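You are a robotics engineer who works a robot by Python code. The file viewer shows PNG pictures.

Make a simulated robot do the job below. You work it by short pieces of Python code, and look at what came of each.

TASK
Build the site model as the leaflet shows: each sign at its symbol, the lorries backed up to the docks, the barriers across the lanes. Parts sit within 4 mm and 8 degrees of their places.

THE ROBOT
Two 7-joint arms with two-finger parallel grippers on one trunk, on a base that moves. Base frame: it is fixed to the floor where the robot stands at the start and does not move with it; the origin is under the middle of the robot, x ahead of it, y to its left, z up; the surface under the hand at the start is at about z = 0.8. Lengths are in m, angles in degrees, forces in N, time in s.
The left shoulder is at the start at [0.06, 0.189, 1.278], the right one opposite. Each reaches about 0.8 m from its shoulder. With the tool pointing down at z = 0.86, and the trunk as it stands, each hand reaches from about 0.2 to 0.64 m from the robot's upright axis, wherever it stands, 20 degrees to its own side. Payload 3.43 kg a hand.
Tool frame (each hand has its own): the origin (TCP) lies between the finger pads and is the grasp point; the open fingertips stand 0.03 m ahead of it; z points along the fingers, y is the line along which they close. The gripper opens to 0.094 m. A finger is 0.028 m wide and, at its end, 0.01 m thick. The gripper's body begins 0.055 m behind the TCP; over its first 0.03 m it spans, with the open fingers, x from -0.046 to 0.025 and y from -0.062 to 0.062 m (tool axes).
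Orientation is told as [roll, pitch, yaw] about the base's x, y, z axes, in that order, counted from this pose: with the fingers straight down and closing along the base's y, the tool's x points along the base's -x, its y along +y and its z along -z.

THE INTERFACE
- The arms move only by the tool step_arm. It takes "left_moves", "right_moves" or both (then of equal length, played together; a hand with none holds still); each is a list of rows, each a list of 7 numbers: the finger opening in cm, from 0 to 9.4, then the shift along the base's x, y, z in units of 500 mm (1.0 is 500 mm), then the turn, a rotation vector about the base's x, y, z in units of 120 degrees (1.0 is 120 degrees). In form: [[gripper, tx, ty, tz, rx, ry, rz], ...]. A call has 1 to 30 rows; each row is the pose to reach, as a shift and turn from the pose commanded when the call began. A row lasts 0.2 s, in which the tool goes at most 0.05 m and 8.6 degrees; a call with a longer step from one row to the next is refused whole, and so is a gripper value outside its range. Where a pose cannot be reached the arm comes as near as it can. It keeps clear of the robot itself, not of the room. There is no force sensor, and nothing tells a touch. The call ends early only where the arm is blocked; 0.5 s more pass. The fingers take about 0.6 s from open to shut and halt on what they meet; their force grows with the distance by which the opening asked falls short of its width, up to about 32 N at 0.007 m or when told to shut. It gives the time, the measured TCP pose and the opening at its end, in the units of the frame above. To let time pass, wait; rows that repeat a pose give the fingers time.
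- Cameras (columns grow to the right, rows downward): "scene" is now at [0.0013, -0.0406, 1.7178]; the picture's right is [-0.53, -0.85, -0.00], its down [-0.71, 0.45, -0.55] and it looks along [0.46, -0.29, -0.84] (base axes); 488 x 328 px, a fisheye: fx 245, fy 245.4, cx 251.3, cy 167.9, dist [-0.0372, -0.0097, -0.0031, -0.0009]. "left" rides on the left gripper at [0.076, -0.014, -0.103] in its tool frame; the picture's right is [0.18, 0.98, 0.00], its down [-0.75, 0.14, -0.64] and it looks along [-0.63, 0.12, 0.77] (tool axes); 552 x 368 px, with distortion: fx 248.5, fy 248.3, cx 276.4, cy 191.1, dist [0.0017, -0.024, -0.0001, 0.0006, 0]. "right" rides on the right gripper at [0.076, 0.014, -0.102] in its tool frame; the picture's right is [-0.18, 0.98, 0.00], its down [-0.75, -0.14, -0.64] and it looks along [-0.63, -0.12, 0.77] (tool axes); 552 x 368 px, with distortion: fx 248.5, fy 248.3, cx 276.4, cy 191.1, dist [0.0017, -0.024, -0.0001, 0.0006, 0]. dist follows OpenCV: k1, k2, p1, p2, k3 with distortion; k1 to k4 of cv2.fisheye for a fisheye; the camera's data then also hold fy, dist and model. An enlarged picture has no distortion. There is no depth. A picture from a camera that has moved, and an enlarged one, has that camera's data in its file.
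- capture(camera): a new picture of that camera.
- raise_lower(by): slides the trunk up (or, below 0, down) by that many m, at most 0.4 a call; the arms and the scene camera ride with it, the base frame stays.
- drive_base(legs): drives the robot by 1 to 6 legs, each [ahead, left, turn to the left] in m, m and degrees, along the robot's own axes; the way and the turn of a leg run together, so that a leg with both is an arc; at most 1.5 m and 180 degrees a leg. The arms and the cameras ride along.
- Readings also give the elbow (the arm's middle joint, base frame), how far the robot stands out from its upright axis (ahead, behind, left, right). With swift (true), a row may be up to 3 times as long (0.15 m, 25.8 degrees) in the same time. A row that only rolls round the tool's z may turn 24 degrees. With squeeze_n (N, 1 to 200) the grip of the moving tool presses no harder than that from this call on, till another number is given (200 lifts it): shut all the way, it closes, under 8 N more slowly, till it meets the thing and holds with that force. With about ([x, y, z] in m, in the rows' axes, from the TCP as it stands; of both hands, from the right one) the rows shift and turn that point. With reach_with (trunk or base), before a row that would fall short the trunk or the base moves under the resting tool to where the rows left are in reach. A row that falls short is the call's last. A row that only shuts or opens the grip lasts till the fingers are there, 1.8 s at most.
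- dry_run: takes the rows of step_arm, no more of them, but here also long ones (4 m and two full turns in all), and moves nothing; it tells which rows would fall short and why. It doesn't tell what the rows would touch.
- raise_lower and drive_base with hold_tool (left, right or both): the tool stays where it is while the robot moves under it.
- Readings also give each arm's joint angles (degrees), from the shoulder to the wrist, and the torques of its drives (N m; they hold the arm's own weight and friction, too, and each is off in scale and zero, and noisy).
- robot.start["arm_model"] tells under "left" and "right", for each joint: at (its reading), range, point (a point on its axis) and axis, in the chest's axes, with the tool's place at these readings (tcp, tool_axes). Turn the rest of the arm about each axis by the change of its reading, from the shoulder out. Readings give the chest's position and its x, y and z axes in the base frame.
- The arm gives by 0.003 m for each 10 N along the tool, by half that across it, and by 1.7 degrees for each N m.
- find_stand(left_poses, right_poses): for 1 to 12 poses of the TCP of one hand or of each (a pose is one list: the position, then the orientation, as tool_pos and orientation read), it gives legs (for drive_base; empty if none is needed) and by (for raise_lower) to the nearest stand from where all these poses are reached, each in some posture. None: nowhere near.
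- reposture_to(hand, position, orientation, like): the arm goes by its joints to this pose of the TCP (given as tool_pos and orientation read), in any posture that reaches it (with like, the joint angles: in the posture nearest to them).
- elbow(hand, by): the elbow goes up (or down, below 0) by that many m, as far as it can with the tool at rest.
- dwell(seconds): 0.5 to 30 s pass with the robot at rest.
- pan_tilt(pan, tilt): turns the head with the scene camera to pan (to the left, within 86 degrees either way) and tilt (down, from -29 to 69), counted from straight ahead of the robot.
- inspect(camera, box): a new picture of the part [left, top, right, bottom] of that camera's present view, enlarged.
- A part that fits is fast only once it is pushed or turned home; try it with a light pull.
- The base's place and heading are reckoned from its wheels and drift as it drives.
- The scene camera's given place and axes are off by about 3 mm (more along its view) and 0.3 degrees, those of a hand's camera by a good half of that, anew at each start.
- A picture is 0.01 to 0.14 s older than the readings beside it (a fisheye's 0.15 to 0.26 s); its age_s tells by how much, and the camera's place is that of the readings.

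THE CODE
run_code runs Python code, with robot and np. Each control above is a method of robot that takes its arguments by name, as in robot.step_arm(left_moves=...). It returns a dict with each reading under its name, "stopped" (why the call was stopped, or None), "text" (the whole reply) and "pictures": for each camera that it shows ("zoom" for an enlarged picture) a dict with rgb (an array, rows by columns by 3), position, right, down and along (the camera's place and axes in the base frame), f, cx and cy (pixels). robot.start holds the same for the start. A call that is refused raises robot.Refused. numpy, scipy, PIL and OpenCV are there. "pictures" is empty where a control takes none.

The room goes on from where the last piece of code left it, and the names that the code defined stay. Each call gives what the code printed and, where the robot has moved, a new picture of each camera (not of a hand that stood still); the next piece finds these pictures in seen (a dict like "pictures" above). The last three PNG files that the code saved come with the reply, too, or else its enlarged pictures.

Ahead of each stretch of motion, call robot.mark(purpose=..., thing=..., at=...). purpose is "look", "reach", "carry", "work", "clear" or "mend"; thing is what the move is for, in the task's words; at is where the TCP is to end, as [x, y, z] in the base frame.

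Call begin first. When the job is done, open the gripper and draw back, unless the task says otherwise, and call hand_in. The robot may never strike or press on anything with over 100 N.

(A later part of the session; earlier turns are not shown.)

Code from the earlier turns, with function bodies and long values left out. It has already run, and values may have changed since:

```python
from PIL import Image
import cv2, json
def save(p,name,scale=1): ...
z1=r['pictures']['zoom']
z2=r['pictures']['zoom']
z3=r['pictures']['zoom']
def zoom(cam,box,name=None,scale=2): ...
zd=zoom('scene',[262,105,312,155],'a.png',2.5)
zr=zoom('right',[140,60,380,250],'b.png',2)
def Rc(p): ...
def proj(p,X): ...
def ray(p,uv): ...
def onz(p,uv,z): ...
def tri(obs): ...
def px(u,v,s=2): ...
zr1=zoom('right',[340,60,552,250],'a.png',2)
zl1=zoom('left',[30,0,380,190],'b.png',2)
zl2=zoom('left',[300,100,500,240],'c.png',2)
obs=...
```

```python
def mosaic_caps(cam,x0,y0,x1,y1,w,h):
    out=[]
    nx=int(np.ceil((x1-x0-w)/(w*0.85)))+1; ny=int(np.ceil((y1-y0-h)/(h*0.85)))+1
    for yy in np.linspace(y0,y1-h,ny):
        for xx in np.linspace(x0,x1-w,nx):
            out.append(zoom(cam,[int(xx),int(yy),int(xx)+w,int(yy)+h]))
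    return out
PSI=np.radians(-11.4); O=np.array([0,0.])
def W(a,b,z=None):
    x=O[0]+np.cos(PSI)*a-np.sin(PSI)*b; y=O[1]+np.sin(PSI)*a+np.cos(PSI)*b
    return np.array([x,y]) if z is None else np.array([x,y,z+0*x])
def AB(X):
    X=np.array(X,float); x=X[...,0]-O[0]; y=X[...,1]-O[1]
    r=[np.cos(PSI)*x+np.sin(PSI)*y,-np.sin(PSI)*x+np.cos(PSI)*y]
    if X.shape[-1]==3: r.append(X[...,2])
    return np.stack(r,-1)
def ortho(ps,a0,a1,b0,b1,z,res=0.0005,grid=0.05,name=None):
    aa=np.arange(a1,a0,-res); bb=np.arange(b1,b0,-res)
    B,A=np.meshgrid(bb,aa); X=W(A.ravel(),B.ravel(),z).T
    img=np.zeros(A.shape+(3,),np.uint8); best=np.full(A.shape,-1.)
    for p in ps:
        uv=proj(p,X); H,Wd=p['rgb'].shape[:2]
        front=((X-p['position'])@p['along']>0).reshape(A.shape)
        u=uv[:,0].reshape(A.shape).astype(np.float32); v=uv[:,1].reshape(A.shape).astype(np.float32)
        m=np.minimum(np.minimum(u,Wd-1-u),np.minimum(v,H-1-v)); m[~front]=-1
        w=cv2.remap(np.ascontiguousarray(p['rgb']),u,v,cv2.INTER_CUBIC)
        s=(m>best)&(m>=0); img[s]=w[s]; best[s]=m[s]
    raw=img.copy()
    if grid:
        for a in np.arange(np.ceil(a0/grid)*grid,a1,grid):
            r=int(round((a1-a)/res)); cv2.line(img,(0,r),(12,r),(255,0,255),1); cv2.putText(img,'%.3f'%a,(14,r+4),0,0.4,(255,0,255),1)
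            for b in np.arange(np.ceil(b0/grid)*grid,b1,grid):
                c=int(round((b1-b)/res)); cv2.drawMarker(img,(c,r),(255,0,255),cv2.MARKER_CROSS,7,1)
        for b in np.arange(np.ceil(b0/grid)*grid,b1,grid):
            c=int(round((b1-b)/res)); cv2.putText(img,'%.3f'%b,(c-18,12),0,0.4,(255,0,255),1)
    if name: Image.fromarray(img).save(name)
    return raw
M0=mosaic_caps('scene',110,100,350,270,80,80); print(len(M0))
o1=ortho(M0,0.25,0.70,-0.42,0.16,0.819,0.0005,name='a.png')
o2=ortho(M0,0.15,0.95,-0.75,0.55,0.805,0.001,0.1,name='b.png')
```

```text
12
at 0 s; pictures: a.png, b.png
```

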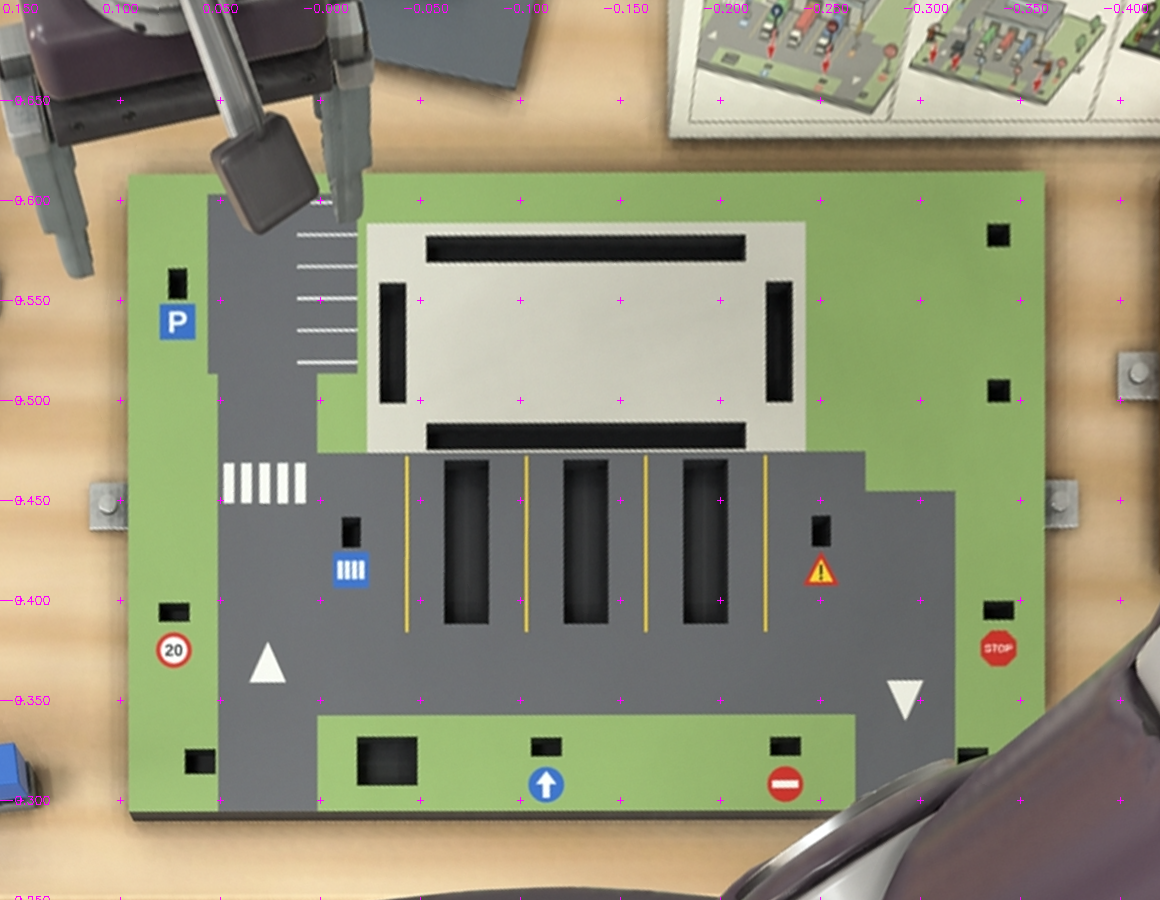

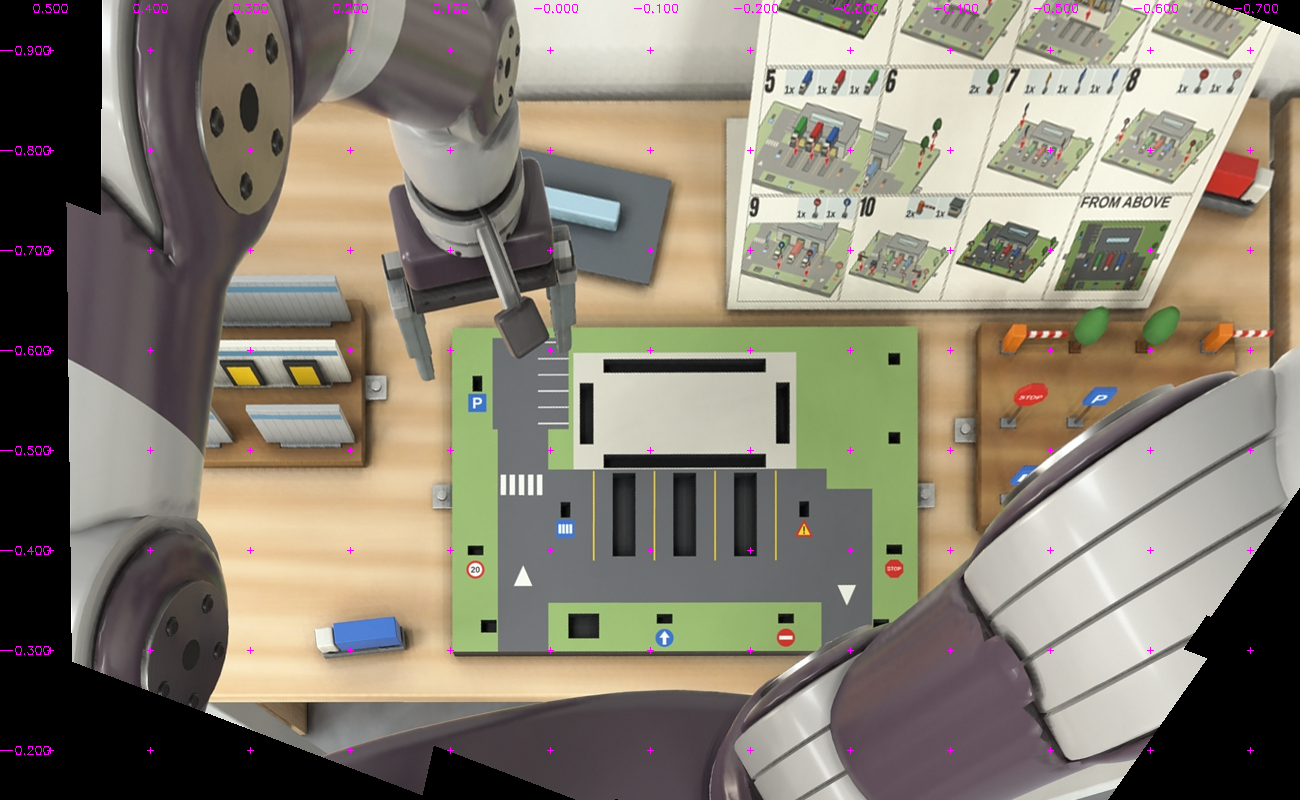

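```python
zb1=zoom('right',[280,0,552,120],'a.png',2)
zb2=zoom('right',[40,0,280,100],'b.png',2)
zb3=zoom('scene',[60,200,260,328],'c.png',2)
for nm,h,a,b,z,yaw in [('backrack','l',0.63,0.31,0.88,-90),('backslot','l',0.576,-0.133,0.88,-90),('rslot','l',0.529,-0.229,0.88,0),('roof','l',0.73,-0.02,0.845,-103),('roof','r',0.73,-0.02,0.845,77),('red','r',0.75,-0.66,0.85,77),('tree','r',0.583,-0.339,0.87,0),('bar','r',0.59,-0.65,0.86,0)]:
    pose=list(map(float,W(a,b,z)))+[0,0,yaw-11.4]
    r=robot.find_stand(**{('left_poses' if h=='l' else 'right_poses'):[pose]})
    print(nm,h,np.round(pose,3),r['text'])
```

```text
backrack l [   0.679    0.179    0.88     0.       0.    -101.4  ] legs: [[0.225, 0.0, 0.0]]
by: 0.0
backslot l [   0.538   -0.244    0.88     0.       0.    -101.4  ] legs: [[0.15, -0.15, 0.0]]
by: 0.0
rslot l [  0.473  -0.329   0.88    0.      0.    -11.4  ] legs: [[0.15, -0.15, 0.0]]
by: -0.1
roof l [   0.712   -0.164    0.845    0.       0.    -114.4  ] legs: [[0.225, -0.225, 0.0]]
by: -0.1
roof r [ 0.712 -0.164  0.845  0.     0.    65.6  ] legs: [[0.225, 0.0, 0.0]]
by: -0.1
red r [ 0.605 -0.795  0.85   0.     0.    65.6  ] legs: [[0.225, -0.3, 0.0]]
by: -0.1
tree r [  0.504  -0.448   0.87    0.      0.    -11.4  ] legs: [[0.075, -0.075, 0.0]]
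by: 0.0
bar r [  0.45   -0.754   0.86    0.      0.    -11.4  ] legs: [[0.15, -0.225, 0.0]]
by: 0.0
at 0 s; pictures: scene, a.png, b.png, c.png
```

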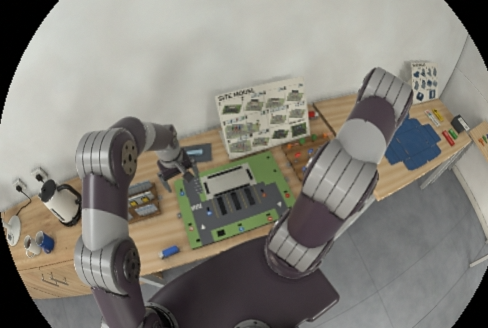

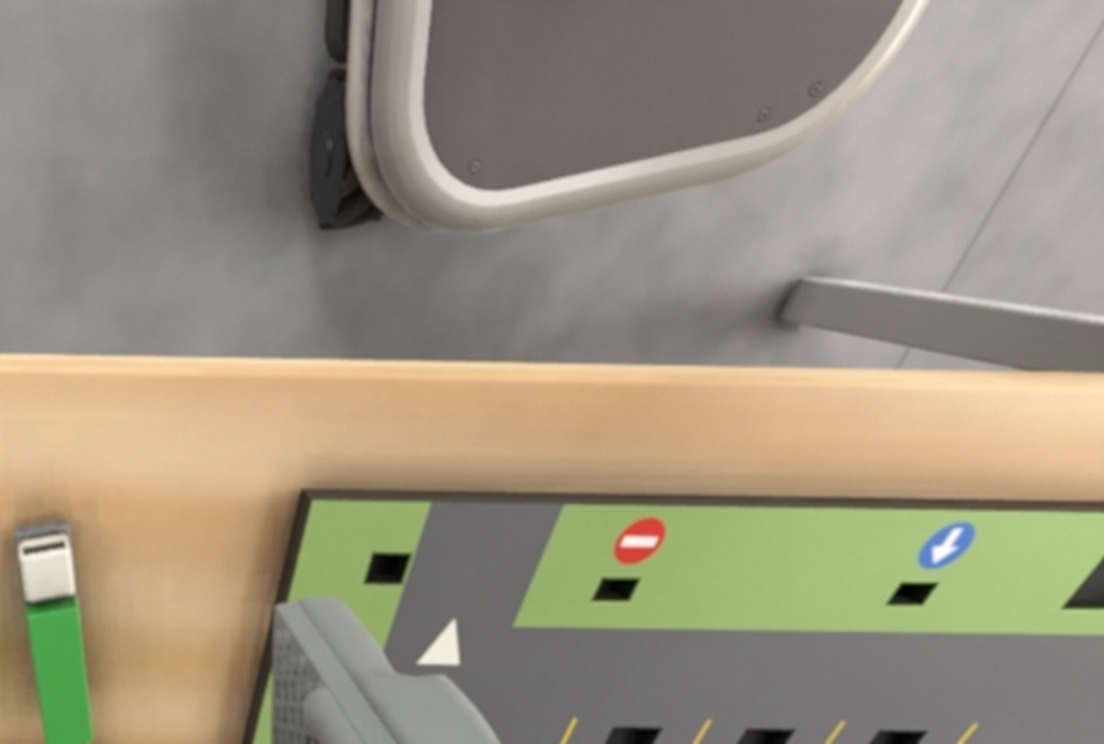

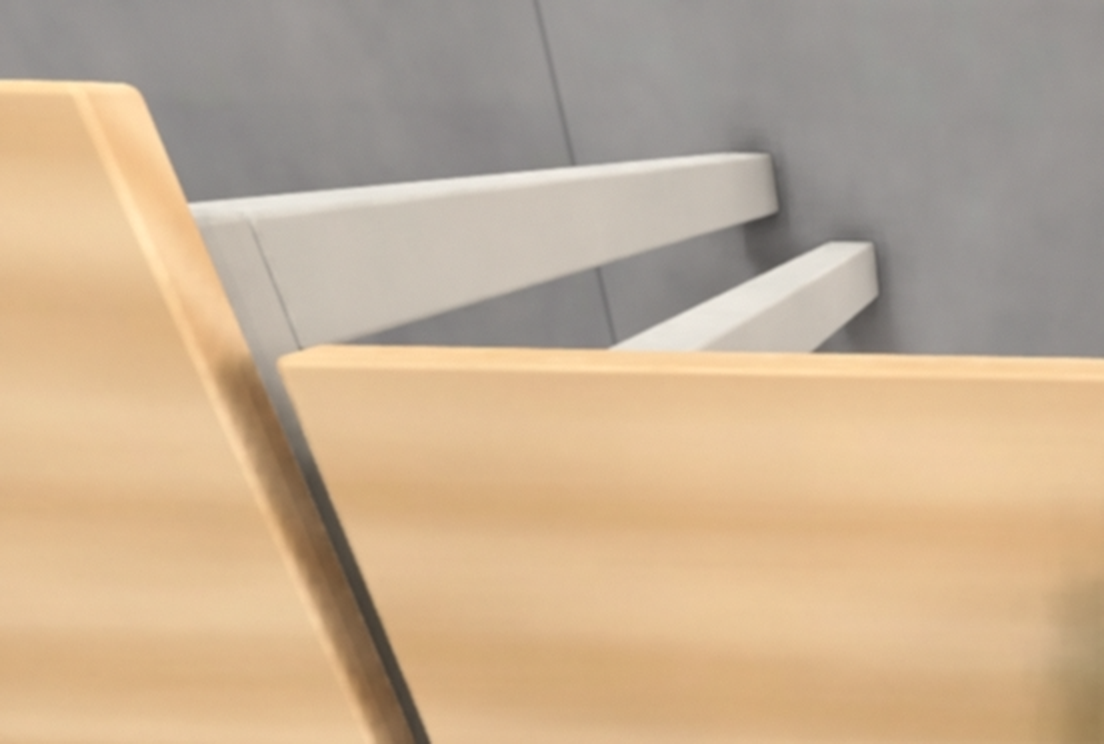

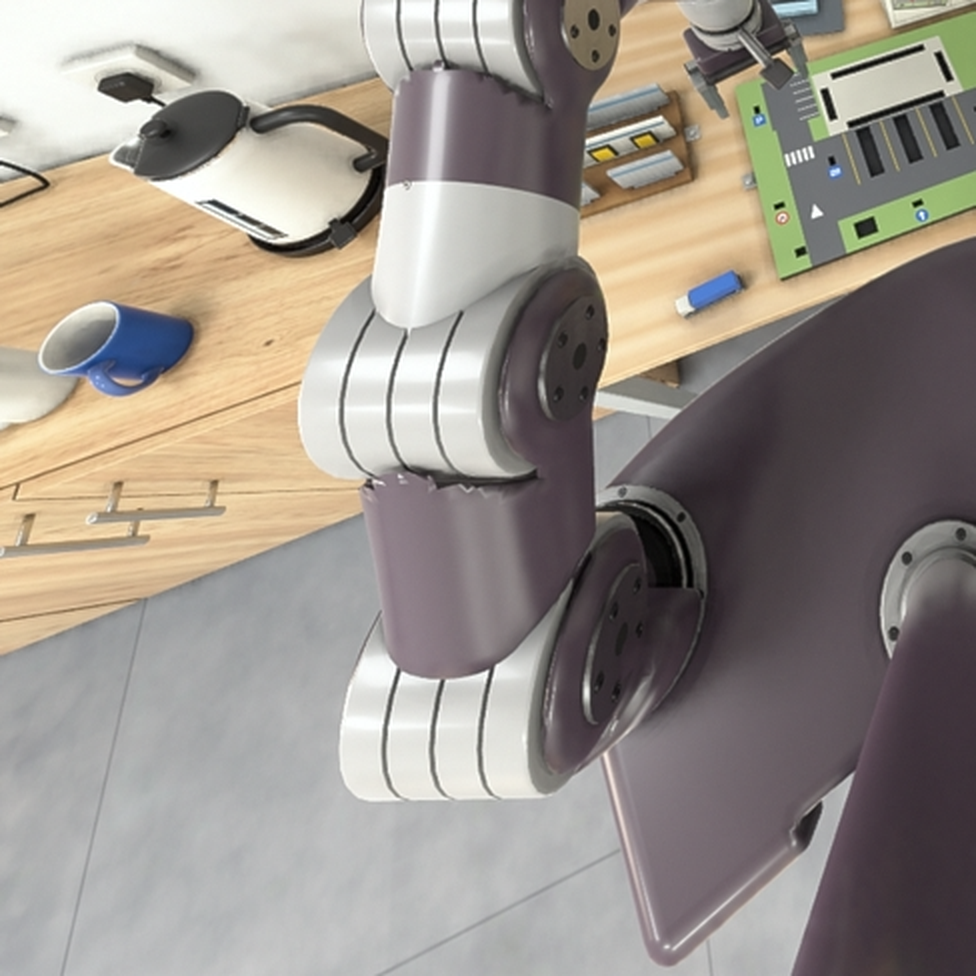

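```python
print('legL',AB(onz(zb1,px(785,320),0)),AB(onz(zb1,px(800,280),0)))
print('legR',AB(onz(zb2,px(875,245),0)),AB(onz(zb2,px(878,295),0)))
print('leg neighbour',AB(onz(zb2,px(770,155),0)),AB(onz(zb2,px(778,210),0)))
for z in (0.1,0.2,0.3):
    print(z,onz(zb1,[px(345,100),px(360,180),px(430,230),px(600,205),px(760,165),px(850,110),px(925,10)],z)[:,:2].round(3).tolist())
print('wheel',onz(zb1,px(322,228),0.06))
print('table corner',AB(onz(zb2,px(280,358),0.803)),'nb corner',AB(onz(zb2,px(80,88),0.85)),AB(onz(zb2,px(80,88),0.9)))
for z in (1.15,1.2,1.25): print('chest',z,onz(zb3,[px(665,965),px(610,750),px(610,480),px(800,315),px(970,240)],z)[:,:2].round(3).tolist())
print('counter',AB(onz(zb3,[px(0,650),px(360,515),px(680,380)],0.0)))
print(robot.dry_run(left_moves=[[9.4,(0.679-0.4566)*2,(0.179+0.0575)*2,(0.88-1.0587)*2,0,0,-101.4/120]])['text'])
print(robot.dry_run(left_moves=[[9.4,(0.679-0.4566)*2,(0.179+0.0575)*2,(0.88-1.0587)*2,0,0,78.6/120]])['text'])
```

```text
legL [[0.3219 0.4164 0.    ]] [[0.2849 0.4104 0.    ]]
legR [[ 0.2866 -0.6736  0.    ]] [[ 0.3237 -0.675   0.    ]]
leg neighbour [[ 0.2255 -0.7559  0.    ]] [[ 0.263  -0.7555  0.    ]]
0.1 [[0.116, -0.188], [0.177, -0.17], [0.228, -0.1], [0.238, 0.058], [0.234, 0.198], [0.207, 0.264], [0.147, 0.299]]
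0.2 [[0.114, -0.219], [0.169, -0.203], [0.216, -0.139], [0.225, 0.004], [0.221, 0.131], [0.196, 0.191], [0.143, 0.223]]
0.3 [[0.113, -0.25], [0.162, -0.235], [0.204, -0.178], [0.211, -0.05], [0.208, 0.064], [0.186, 0.118], [0.138, 0.146]]
wheel [[ 0.2119 -0.1915  0.06  ]]
table corner [[ 0.2539 -0.7182  0.803 ]] nb corner [[ 0.1953 -0.7074  0.85  ]] [[ 0.1955 -0.6714  0.9   ]]
chest 1.15 [[-0.106, 0.21], [-0.008, 0.212], [0.13, 0.171], [0.159, 0.005], [0.136, -0.147]]
chest 1.2 [[-0.096, 0.188], [-0.007, 0.189], [0.118, 0.153], [0.145, 0.001], [0.124, -0.138]]
chest 1.25 [[-0.087, 0.166], [-0.006, 0.167], [0.107, 0.134], [0.131, -0.003], [0.112, -0.128]]
counter [[0.4029 1.816  0.    ]
 [0.3901 1.1749 0.    ]
 [0.4087 0.4924 0.    ]]
left hand would fall short: row 1 (row 1: joint 6 at its end (1 is at the shoulder); short by 0.097 m and 26.0 degrees; no clear posture reaches the last pose from here; it does with the base 0.1 m ahead and 0.0 to the left and the trunk moved by -0.15; with reach_with the robot looks for a place from which the rows are in reach)
left hand would fall short: row 1 (row 1: joint 6 at its end (1 is at the shoulder); short by 0.099 m and 21.0 degrees; no clear posture reaches the last pose from here; it does with the base 0.1 m ahead and 0.0 to the left; with reach_with the robot looks for a place from which the rows are in reach)
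at 0 s; pictures: scene
```

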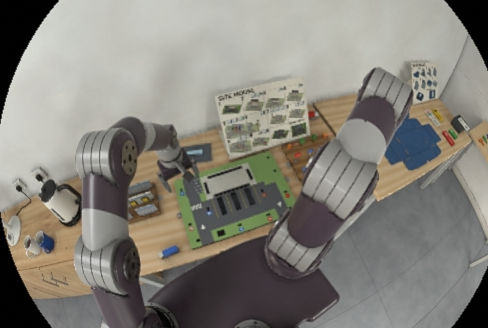

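```python
from scipy.optimize import least_squares
from scipy.spatial.transform import Rotation as Rot
cs=np.array([px(217,838),px(820,653),px(788,172),px(90,347)])
def leaf(q):
    a,b,w,h,t,yw=q
    e1=np.array([np.sin(yw),-np.cos(yw),0]); e2=np.array([np.sin(t)*np.cos(yw),np.sin(t)*np.sin(yw),np.cos(t)])
    o=np.array([a,b,0.804]); P=np.array([o,o+w*e1,o+w*e1+h*e2,o+h*e2]); return P,e1,e2
sol=least_squares(lambda q:(proj(z1,W(*leaf(q)[0].T).T)-cs).ravel(),[0.64,-0.18,0.42,0.3,0.3,0]); print(sol.x,sol.fun); LP,Le1,Le2=leaf(sol.x); print(LP)
def leafimg(ps,u0,u1,v0,v1,res,name):
    U,V=np.meshgrid(np.arange(u0,u1,res),np.arange(v1,v0,-res))
    P=LP[0]+U.reshape(-1,1)*Le1+V.reshape(-1,1)*Le2; X=W(*P.T).T
    acc=np.zeros(U.shape+(3,)); n=np.zeros(U.shape)
    for p in ps:
        uv=proj(p,X); H,Wd=p['rgb'].shape[:2]
        u=uv[:,0].reshape(U.shape).astype(np.float32); v=uv[:,1].reshape(U.shape).astype(np.float32)
        m=(u>1)&(u<Wd-2)&(v>1)&(v<H-2)
        w=cv2.remap(np.ascontiguousarray(p['rgb']),u,v,cv2.INTER_CUBIC); acc[m]+=w[m]; n[m]+=1
    Image.fromarray((acc/np.maximum(n,1)[...,None]).astype(np.uint8)).save(name)
LZ=[zoom('scene',[x,y,x+60,y+60]) for x in (212,232,252) for y in (74,90,104)]
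leafimg(LZ,0.2,0.42,0,0.18,0.00018,'a.png')
leafimg(LZ,0.0,0.22,0,0.27,0.00022,'b.png')
R0=robot.start
def dry1(hand,pos,yaw,cur):
    d=(np.array(pos)-np.array(cur[hand+'_tool_pos']))*2
    t=robot.dry_run(**{hand+'_moves':[[9.4,*map(float,d),0,0,(yaw-cur[hand+'_orientation'][2])/120]]})
    return t
for ang in (-40,0,30,60):
    s=''
    for r in (0.10,0.13,0.16,0.2,0.52,0.54,0.56):
        for z in (0.85,0.95):
            t=dry1('right',[0.06+r*np.cos(np.radians(ang)),-0.189+r*np.sin(np.radians(ang)),z],0,R0)['text']
            s+=' %.2f/%.2f:%s'%(r,z,'X' if 'fall short' in t and 'would fall' in t else 'ok')
    print(ang,s)
print(t)
```

```text
[ 0.6427 -0.1776  0.4193  0.3003  0.5227  0.002 ] [-0.9054  0.6677  0.177  -0.4607 -0.2524  0.1129  0.8795 -0.3124]
[[ 0.6427 -0.1776  0.804 ]
 [ 0.6435 -0.5969  0.804 ]
 [ 0.7934 -0.5966  1.0642]
 [ 0.7926 -0.1773  1.0642]]
-40  0.10/0.85:ok 0.10/0.95:X 0.13/0.85:ok 0.13/0.95:ok 0.16/0.85:ok 0.16/0.95:ok 0.20/0.85:ok 0.20/0.95:ok 0.52/0.85:ok 0.52/0.95:ok 0.54/0.85:ok 0.54/0.95:ok 0.56/0.85:X 0.56/0.95:ok
0  0.10/0.85:X 0.10/0.95:X 0.13/0.85:X 0.13/0.95:X 0.16/0.85:ok 0.16/0.95:X 0.20/0.85:ok 0.20/0.95:X 0.52/0.85:ok 0.52/0.95:ok 0.54/0.85:ok 0.54/0.95:ok 0.56/0.85:X 0.56/0.95:ok
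30  0.10/0.85:X 0.10/0.95:X 0.13/0.85:X 0.13/0.95:X 0.16/0.85:X 0.16/0.95:X 0.20/0.85:ok 0.20/0.95:X 0.52/0.85:X 0.52/0.95:X 0.54/0.85:X 0.54/0.95:X 0.56/0.85:X 0.56/0.95:X
60  0.10/0.85:X 0.10/0.95:X 0.13/0.85:X 0.13/0.95:X 0.16/0.85:X 0.16/0.95:X 0.20/0.85:X 0.20/0.95:X 0.52/0.85:X 0.52/0.95:X 0.54/0.85:X 0.54/0.95:X 0.56/0.85:X 0.56/0.95:X
right hand would fall short: row 1 (row 1: the arm would meet the robot's body; short by 0.569 m and 0.0 degrees; another posture of the arm reaches the last pose; with reach_with the robot looks for a place from which the rows are in reach)
at 0 s; pictures: scene, a.png, b.png
```

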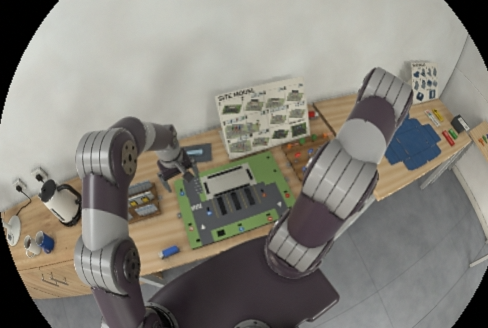

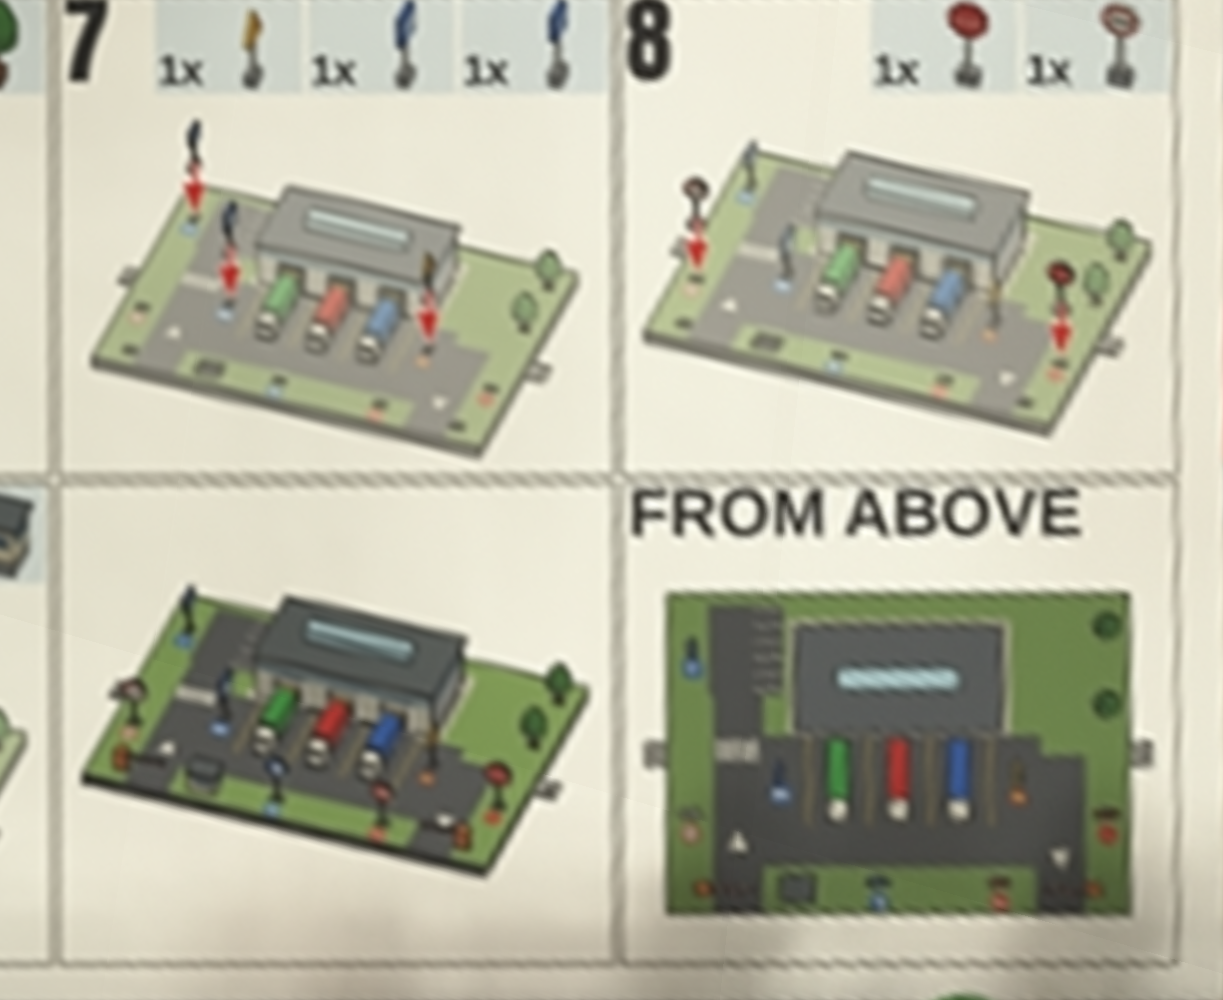

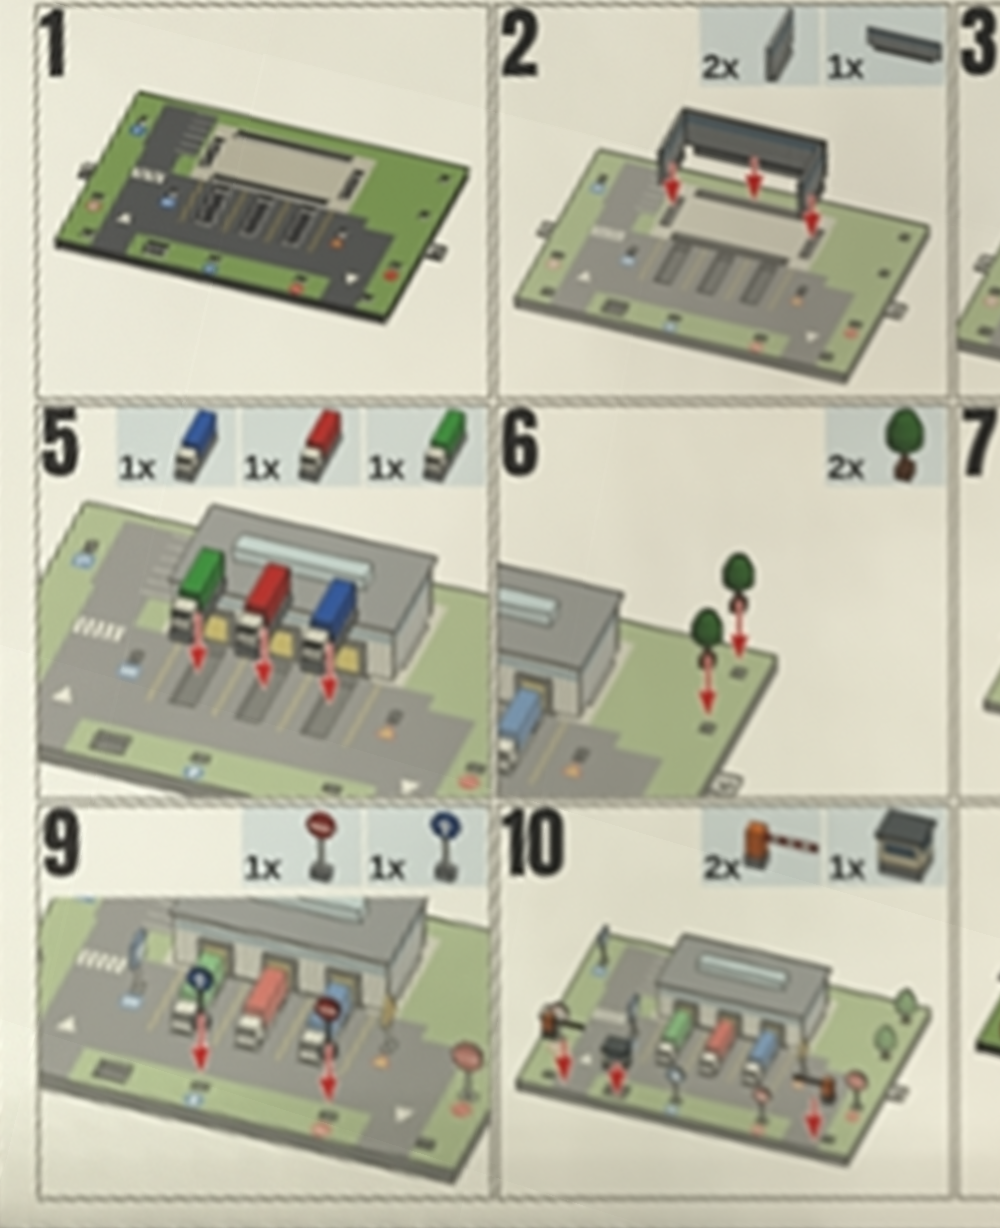

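```python
import pickle
ML0=mosaic_caps('left',0,0,380,200,138,92); MR0=mosaic_caps('right',320,60,552,245,138,92)
print(len(ML0),len(MR0))
oL=ortho(ML0,0.28,0.63,-0.38,0.11,0.819,0.0004,name='a.png')
oR=ortho(MR0,0.28,0.63,-0.38,0.11,0.819,0.0004,name='b.png')
MRt=mosaic_caps('right',150,70,340,245,138,92)
MLr=mosaic_caps('left',300,105,500,240,138,92)
ortho(MRt,0.28,0.63,-0.72,-0.36,0.819,0.0004,name='c.png');
```

```text
12 6
at 0 s; pictures: a.png, b.png, c.png
```

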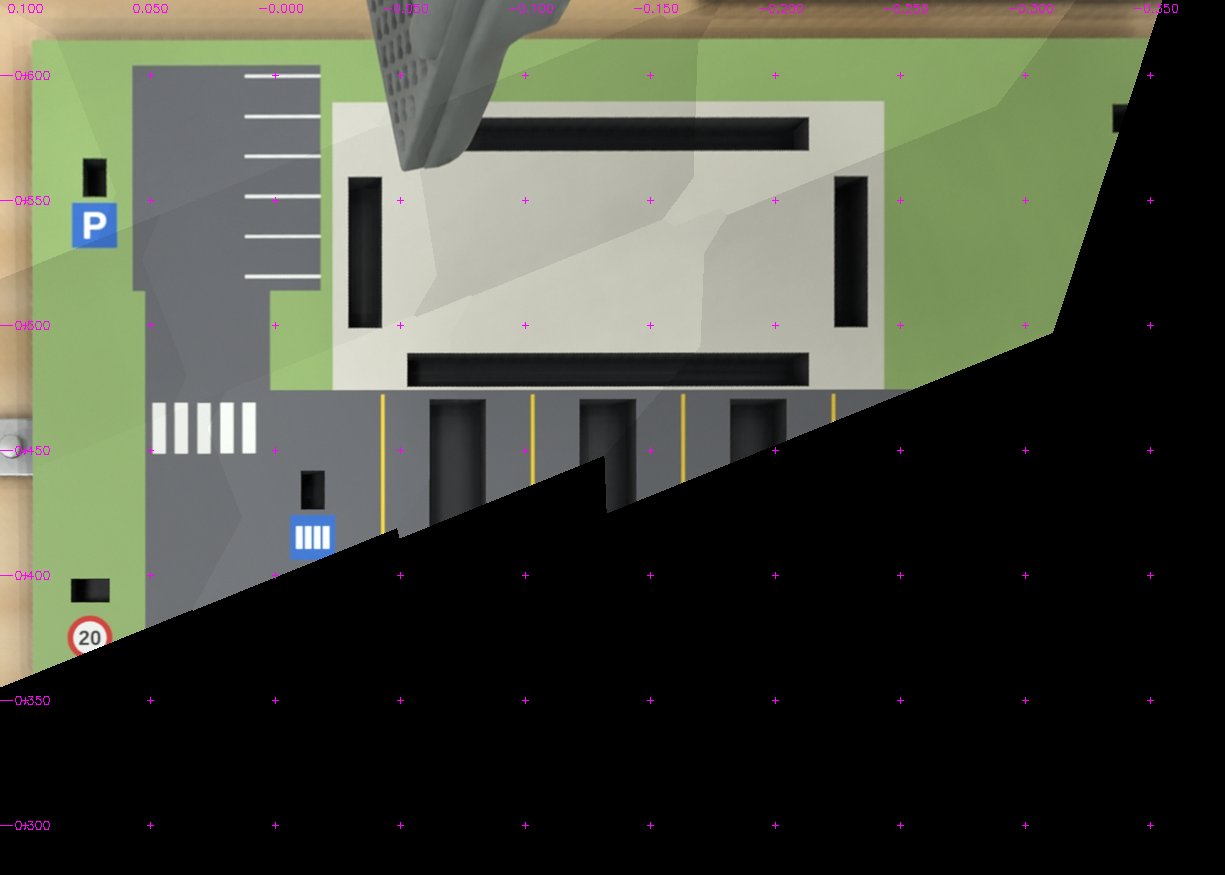

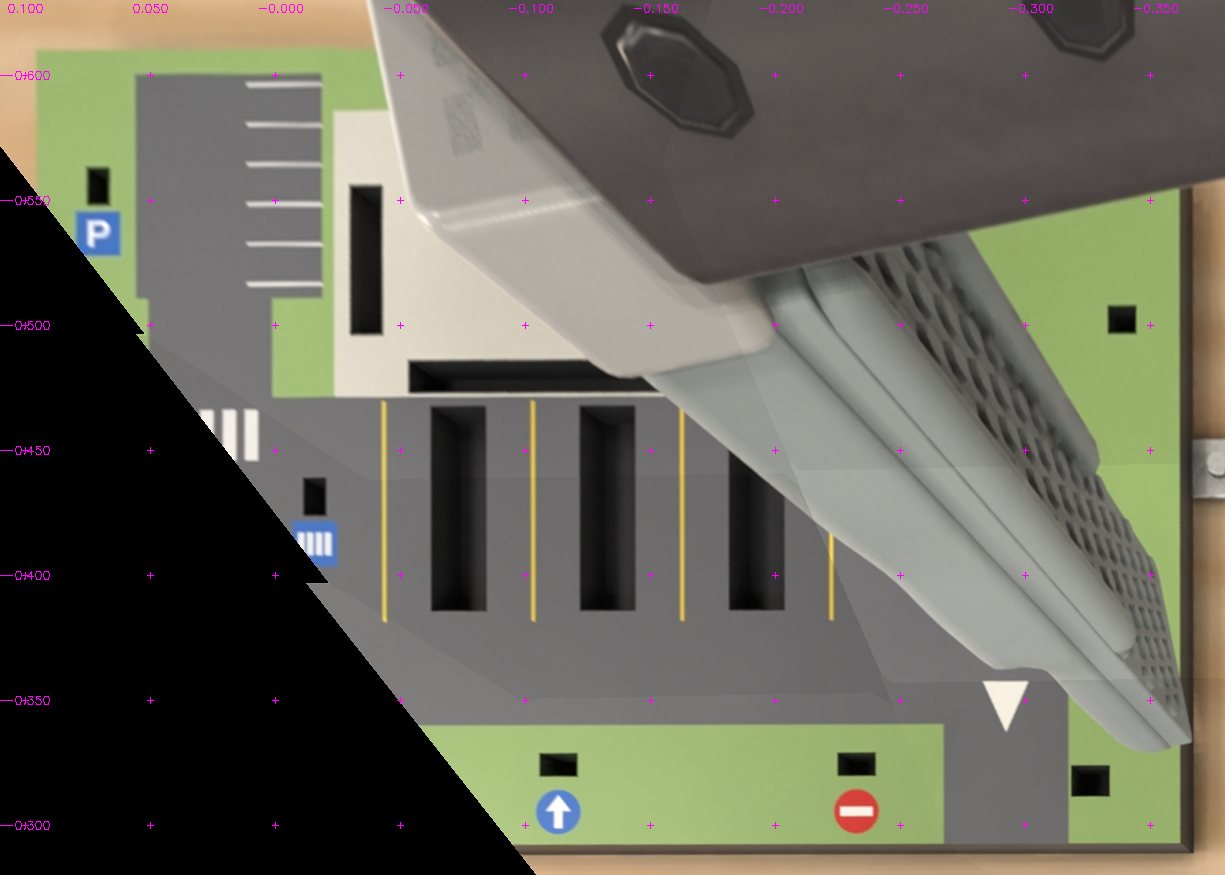

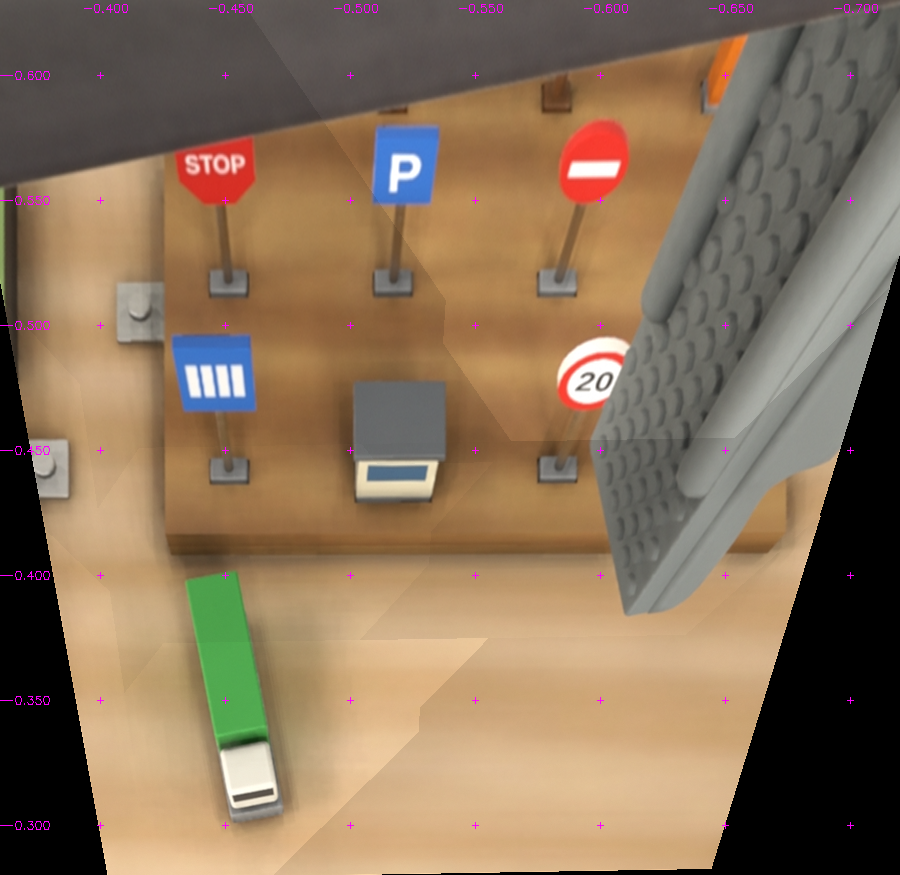

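```python
from scipy.ndimage import map_coordinates, gaussian_filter1d
ZP=0.819
def sc(col,row): return 0.454+(0.70-row*0.0005-0.4538)/0.998, -0.133+(0.16-col*0.0005+0.1333)/0.996
SOCK={}
for n,(c,r,wb,wa) in dict(P=(177.5,283.5,9.2,15.2),s20=(174,612,15.2,9.2),barL=(200,761.5,15.2,12.2),booth=(387,761,30.2,24.2),arrow=(546,746.5,15.2,9.2),noent=(785.5,746,15.2,9.2),barR=(973,760,15.2,12.2),stop=(998.5,610,15.2,9.2),warn=(821.5,531,9.2,15.2),cross=(351,532.5,9.2,15.2),tree1=(998.5,235,11.2,11.2),tree2=(998.5,390.5,11.2,11.2),wl=(392.5,343,13.2,60),wr=(779,341.5,13.2,60),wb=(586,248.5,160,13.2),wf=(586,436,160,13.2),dl=(466.5,541.5,22.2,82),dm=(586,541.5,22.2,82),dr=(705.5,541.5,22.2,82)).items():
    SOCK[n]=[*sc(c,r),wa/1000,wb/1000]
# segments: name, axis (0: a=const, 1: b=const), value, lo, hi, colour at minus side, colour at plus side
G=(147,185,108); A_=(106,108,112); C_=(200,199,188); K=(18,18,18); Wh=(235,235,232); Y_=(225,195,70); Bl=(60,112,205)
SEG=[]
def rect(n,a,b,wa,wb,inside,outside,sides='nfrl'):
    m=0.0012
    if 'n' in sides: SEG.append([n+'.n',0,a-wa/2,b-wb/2+m,b+wb/2-m,outside,inside])
    if 'f' in sides: SEG.append([n+'.f',0,a+wa/2,b-wb/2+m,b+wb/2-m,inside,outside])
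    if 'r' in sides: SEG.append([n+'.r',1,b-wb/2,a-wa/2+m,a+wa/2-m,outside,inside])
    if 'l' in sides: SEG.append([n+'.l',1,b+wb/2,a-wa/2+m,a+wa/2-m,inside,outside])
for n,s in SOCK.items(): rect(n,*s,K,C_ if n[0]=='w' and n!='warn' else A_ if n in('warn','cross','dl','dm','dr') else G)
rect('Psym',*sc(177.5,322),0.018,0.018,Bl,G); rect('Csym',*sc(351,570),0.018,0.018,Bl,A_,'nf')
for i,c in enumerate((228.5,246.5,264.5,282.5,300.5)): rect('z%d'%i,*sc(c,483),0.020,0.0055,Wh,A_)
for i,c in enumerate((407,526.5,646,765.5)): rect('y%d'%i,*sc(c,544),0.087,0.0016,Y_,A_,'rl')
def edge(n,c0,r0,c1,r1,cm,cp):
    a0,b0=sc(c0,r0); a1,b1=sc(c1,r1)
    if abs(r0-r1)<abs(c0-c1): SEG.append([n,0,(a0+a1)/2,min(b0,b1),max(b0,b1),cm,cp])
    else: SEG.append([n,1,(b0+b1)/2,min(a0,a1),max(a0,a1),cm,cp])
edge('fo.f',372,222.5,802,222.5,C_,G); edge('fo.l',367,228,367,448,C_,G); edge('fo.r',805.5,226,805.5,447,G,C_)
edge('lane.l',218,378,218,808,A_,G); edge('park.l',207.5,198,207.5,370,A_,G); edge('park.f',212,194,352,194,A_,G)
edge('isl.f',322,715,851,715,G,A_); edge('isl.l',317.5,719,317.5,808,G,A_); edge('isl.r',855,718,855,808,A_,G)
edge('lane.r',955,495,955,808,G,A_); edge('st.f',869,491,951,491,A_,G); edge('st.f2',810,451.5,861,451.5,A_,G); edge('st.r',865,455,865,487,G,A_)
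edge('gp.l',317.5,378,317.5,448,G,A_); edge('gp.n',321,452.5,363,452.5,A_,G)
Wd_=(205,172,130)
edge('out.f',135,173,1040,173,G,Wd_); edge('out.l',128.5,178,128.5,806,G,Wd_); edge('out.r',1045,178,1045,806,Wd_,G)
edge('out.n1',133,812,214,812,(45,40,36),G); edge('out.n2',322,811,851,811,(45,40,36),G); edge('out.n3',959,810,1040,810,(45,40,36),G)
def segpts(step=0.002):
    I=[];T=[]
    for i,s in enumerate(SEG):
        n=max(3,int((s[4]-s[3])/step)) if s[4]-s[3]<0.03 else int((s[4]-s[3])/step/2)
        for t in np.linspace(s[3],s[4],n): I.append(i);T.append(t)
    return np.array(I),np.array(T)
SI,ST=segpts()
def segxy(I,T,val=None):
    ax=np.array([s[1] for s in SEG])[I]; v=(np.array([s[2] for s in SEG]) if val is None else val)[I]
    P=np.where(ax[:,None]==0,np.c_[v,T],np.c_[T,v]); N=np.where(ax[:,None]==0,[1.,0],[0,1.])
    return np.c_[P,np.full(len(I),ZP)],np.c_[N,np.zeros(len(I))]
def Rz(t): return np.array([[np.cos(t),-np.sin(t),0],[np.sin(t),np.cos(t),0],[0,0,1]])
def orthon(R):
    u,_,vt=np.linalg.svd(R); return u@vt
def camT(p):   # reported camera pose in the table frame: (R rows right/down/along, position)
    return orthon(Rc(p))@Rz(PSI), AB(p['position'])
def withpose(p,pose):
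    q=dict(p); q['right'],q['down'],q['along']=pose[0]; q['position']=pose[1]; return q
def find_edges(ims,pose,rng,skip=()):
    P,N=segxy(SI,ST); out=[]
    ss=np.linspace(-1,1,61)*(rng+0.001)
    cm=np.array([s[5] for s in SEG],float)[SI]; cp=np.array([s[6] for s in SEG],float)[SI]
    use=np.array([s[0].split('.')[0] not in skip for s in SEG])[SI]
    done=np.zeros(len(SI),bool)
    for p in ims:
        q=withpose(p,pose); H,Wd=p['rgb'].shape[:2]
        u0=proj(q,P+N*ss[0]); u1=proj(q,P+N*ss[-1])
        ok=use&~done&((P-pose[1])@pose[0][2]>0.03)
        for u in (u0,u1): ok&=(u[:,0]>2)&(u[:,0]<Wd-3)&(u[:,1]>2)&(u[:,1]<H-3)
        idx=np.where(ok)[0]
        if not len(idx): continue
        X=P[idx,None]+N[idx,None]*ss[None,:,None]; uv=proj(q,X.reshape(-1,3))
        im=p['rgb'].astype(np.float32)
        pr=np.stack([map_coordinates(im[...,c],[uv[:,1],uv[:,0]],order=1) for c in range(3)],-1).reshape(len(idx),len(ss),3)
        ds=ss[1]-ss[0]; k=max(2,int(round(0.0008/ds)))
        for j,i in enumerate(idx):
            d=cp[i]-cm[i]; L=np.linalg.norm(d); g=gaussian_filter1d(pr[j]@d/L**2,0.00025/ds,order=1)
            m=k+np.argmax(g[k:-k]); a,b=pr[j,m-k],pr[j,m+k]
            if g[m]<=g[m-1]-1e-12 or g[m]<=g[m+1]-1e-12: continue
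            dd=b-a; nd=np.linalg.norm(dd)+1e-6
            if dd@d/L**2<0.35 or dd@d/L/nd<0.88: continue
            if np.linalg.norm(a-cm[i])>75+0.15*L or np.linalg.norm(b-cp[i])>75+0.15*L: continue
            s=ss[m]+ds*0.5*(g[m-1]-g[m+1])/(g[m-1]-2*g[m]+g[m+1]-1e-12)
            v=P[i]+N[i]*s-pose[1]; out.append((i,*(pose[0]@v/np.linalg.norm(v)))); done[i]=True
    o=np.array(out).reshape(-1,4); return o[:,0].astype(int),o[:,1:]
def perturb(pose,x): return pose[0]@Rot.from_rotvec(x[3:6]).as_matrix().T, pose[1]+x[:3]
def eres(pose,E,val=None):
    P,N=segxy(SI[E[0]],ST[E[0]],val); d=E[1]@pose[0]; X=pose[1]+d*((ZP-pose[1][2])/d[:,2])[:,None]
    return ((X-P)*N).sum(1)
def fitpose(ims,pose,rngs=(0.004,0.0015,0.0008),skip=(),prior=(0.004,0.006),verbose=True):
    p0=pose; x=np.zeros(6)
    for rng in rngs:
        E=find_edges(ims,pose,rng,skip)
        f=lambda x:np.r_[eres(perturb(p0,x),E)/0.0002,x[:3]/prior[0],x[3:]/prior[1]]
        s=least_squares(f,x,loss='cauchy',f_scale=max(1,rng/0.0012),x_scale=0.001); x=s.x; pose=perturb(p0,x)
    r=eres(pose,E)
    if verbose: print('edges',len(r),'med|r| %.3f mm'%(1000*np.median(abs(r))),'shift mm',(1000*x[:3]).round(2),'rot deg',np.degrees(x[3:]).round(3))
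    return pose,E
pS,ES=fitpose(M0,camT(M0[0]),(0.002,0.001)); pL,EL=fitpose(ML0,camT(ML0[0]),(0.002,0.001)); pR,ER=fitpose(MR0,camT(MR0[0]),(0.004,0.002,0.001))
def joint(poses,Es,ws):
    v0=np.array([s[2] for s in SEG]); n=len(poses); ax=np.array([s[1] for s in SEG]); nm=[s[0] for s in SEG]
    def f(x):
        v=v0+x[6*n:]
        r=[eres(perturb(p,x[6*i:6*i+6]),E,v)/w for i,(p,E,w) in enumerate(zip(poses,Es,ws))]
        g=lambda k:v[nm.index(k)]
        r+=[x[6*n:]/0.001,[(g('out.l')-g('out.r')-0.46)/1e-5,((g('out.l')+g('out.r'))/2+0.133)/1e-5,((g('out.f')+g('out.n2'))/2-0.454)/1e-5]]
        return np.concatenate(r)
    s=least_squares(f,np.zeros(6*n+len(SEG)),loss='soft_l1',x_scale=0.001,max_nfev=25)
    for sg,d in zip(SEG,s.x[6*n:]): sg[2]+=d
    return [perturb(p,s.x[6*i:6*i+6]) for i,p in enumerate(poses)]
def upd_sock(show=True):
    d={s[0]:s[2] for s in SEG}
    for n in SOCK:
        SOCK[n]=[(d[n+'.n']+d[n+'.f'])/2,(d[n+'.l']+d[n+'.r'])/2,d[n+'.f']-d[n+'.n'],d[n+'.l']-d[n+'.r']]
        if show: print(n,np.round(1000*np.array(SOCK[n]),2),np.round(1000*(np.array(SOCK[n][:2])-[0.454,-0.133]),2))
    print('plate depth',d['out.f']-d['out.n2'],'lines',[round(1000*(d['y%d.l'%i]+d['y%d.r'%i])/2,2) for i in range(4)])
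pS,pL,pR=joint([pS,pL,pR],[ES,EL,ER],[0.0002,0.00015,0.00025]); upd_sock()
pS,ES=fitpose(M0,camT(M0[0]),(0.002,0.001)); pL,EL=fitpose(ML0,camT(ML0[0]),(0.002,0.001)); pR,ER=fitpose(MR0,camT(MR0[0]),(0.004,0.002,0.001))
```

```text
edges 1400 med|r| 0.136 mm shift mm [ 3.   -0.6   5.94] rot deg [ 0.075  0.296 -0.019]
edges 766 med|r| 0.084 mm shift mm [ 0.62 -0.2  -0.17] rot deg [0.042 0.114 0.039]
edges 792 med|r| 0.122 mm shift mm [ 2.62 -2.35  1.33] rot deg [0.128 0.151 0.038]
P [558.78  72.    15.21   9.26] [104.78 205.  ]
s20 [394.01  73.98   9.4   15.34] [-59.99 206.98]
barL [319.48  61.16  12.43  15.3 ] [-134.52  194.16]
booth [319.51 -32.89  24.41  30.32] [-134.49  100.11]
arrow [ 326.29 -112.87    9.33   15.3 ] [-127.71   20.13]
noent [ 326.37 -232.76    9.41   15.29] [-127.63  -99.76]
barR [ 319.47 -326.66   12.27   15.33] [-134.53 -193.66]
stop [ 394.27 -339.67    9.44   15.4 ] [ -59.73 -206.67]
warn [ 434.19 -250.64   15.45    9.55] [ -19.81 -117.64]
cross [434.12 -15.    15.38   9.33] [-19.88 118.  ]
tree1 [ 581.75 -339.36   11.6    11.33] [ 127.75 -206.36]
tree2 [ 503.98 -339.47   11.12   11.28] [  49.98 -206.47]
wl [528.94 -35.86  60.21  13.24] [74.94 97.14]
wr [ 528.97 -229.57   60.07   13.31] [ 74.97 -96.57]
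wb [ 576.01 -132.57   13.28  160.26] [122.01   0.43]
wf [ 482.09 -132.75   13.25  160.25] [28.09  0.25]
dl [429.12 -72.81  82.26  22.38] [-24.88  60.19]
dm [ 429.13 -132.82   82.33   22.37] [-24.87   0.18]
dr [ 429.19 -192.72   82.3    22.42] [-24.81 -59.72]
plate depth 0.3192361463375216 lines [np.float64(-42.86), np.float64(-102.84), np.float64(-162.75), np.float64(-222.7)]
edges 1400 med|r| 0.086 mm shift mm [ 3.21 -2.65  5.7 ] rot deg [ 0.216  0.301 -0.056]
edges 767 med|r| 0.037 mm shift mm [ 0.47 -0.81 -0.28] rot deg [ 0.132  0.076 -0.016]
edges 794 med|r| 0.081 mm shift mm [ 1.78 -1.77  0.29] rot deg [ 0.165  0.079 -0.045]
at 0 s; pictures: none, as the robot has not moved
```

```python
RT0=np.diag([-1.,1,-1])
def Rtool(o): return Rot.from_euler('xyz',o,degrees=True).as_matrix()@RT0
CUR=dict(robot.start); GRIP={'left':9.4,'right':9.4}
STN=[]   # stations for hand-eye calibration
EPOCH=0
def tcp(h): return np.array(CUR[h+'_tool_pos'],float),Rtool(CUR[h+'_orientation'])
def addstn(h,ims,pose,E): STN.append(dict(h=h,rep=(orthon(Rc(ims[0])),np.array(ims[0]['position'],float)),tcp=tcp(h),pose=pose,E=E,ep=EPOCH))
addstn('left',ML0,pL,EL); addstn('right',MR0,pR,ER)
def upd(r):
    CUR.update({k:v for k,v in r.items() if k not in('pictures','text')})
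    if r.get('stopped'): print('STOPPED:',r['stopped'])
    return r
def show(h):
    p,R=tcp(h); o=CUR[h+'_orientation']
    print(h,'ab',(1000*AB(p)).round(1),'rpy',o[0],o[1],round(o[2]-np.degrees(PSI),2),'w',CUR[h+'_width'],'q',CUR[h+'_joint angles'],'tq',CUR[h+'_joint torques'],'t',CUR['t'])
robot.mark(purpose='reach',thing='back wall',at=[float(v) for v in W(0.63,0.30,0.875)])
r=upd(robot.drive_base(legs=[[0.066,-0.028,-46.0]],hold_tool='left')); EPOCH+=1
print(r['text'])
```

```text
t: 6.9
left_tool_pos: [0.4572, -0.0503, 1.0591]
left_orientation: [0.2, 0.2, 1.0]
left_width: 0.0943
left_joint angles: [23.7, 17.2, 23.6, 131.2, 0.2, 8.1, 22.1]
left_joint torques: [1.39, -9.76, -4.55, -1.04, -0.01, -0.08, 0.14]
left_elbow: [0.3917, -0.0242, 1.5253]
right_tool_pos: [-0.2002, -0.5478, 1.0562]
right_orientation: [0.2, 0.1, -44.9]
right_width: 0.094
right_joint angles: [71.6, 20.4, 35.1, 98.0, -0.1, 26.6, -71.5]
right_joint torques: [-0.18, -9.69, -9.7, -4.18, -0.02, -0.01, 0.14]
right_elbow: [-0.1325, -0.4125, 1.4866]
trunk travel left (down, up): [-0.85, 0.14]
robot x, y, heading: [0.0492, -0.0513, -45.1]
stands out: [0.343, 0.265, 0.341, 0.591]
chest position: [0.0506, -0.0525, 1.2791]
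chest axes: [[0.7078, -0.7064, -0.0004], [0.7064, 0.7078, 0.0008], [-0.0003, -0.0008, 1.0]]
head pan, tilt: [-32.3, 56.8]
at 7 s; pictures: scene, right, left
```

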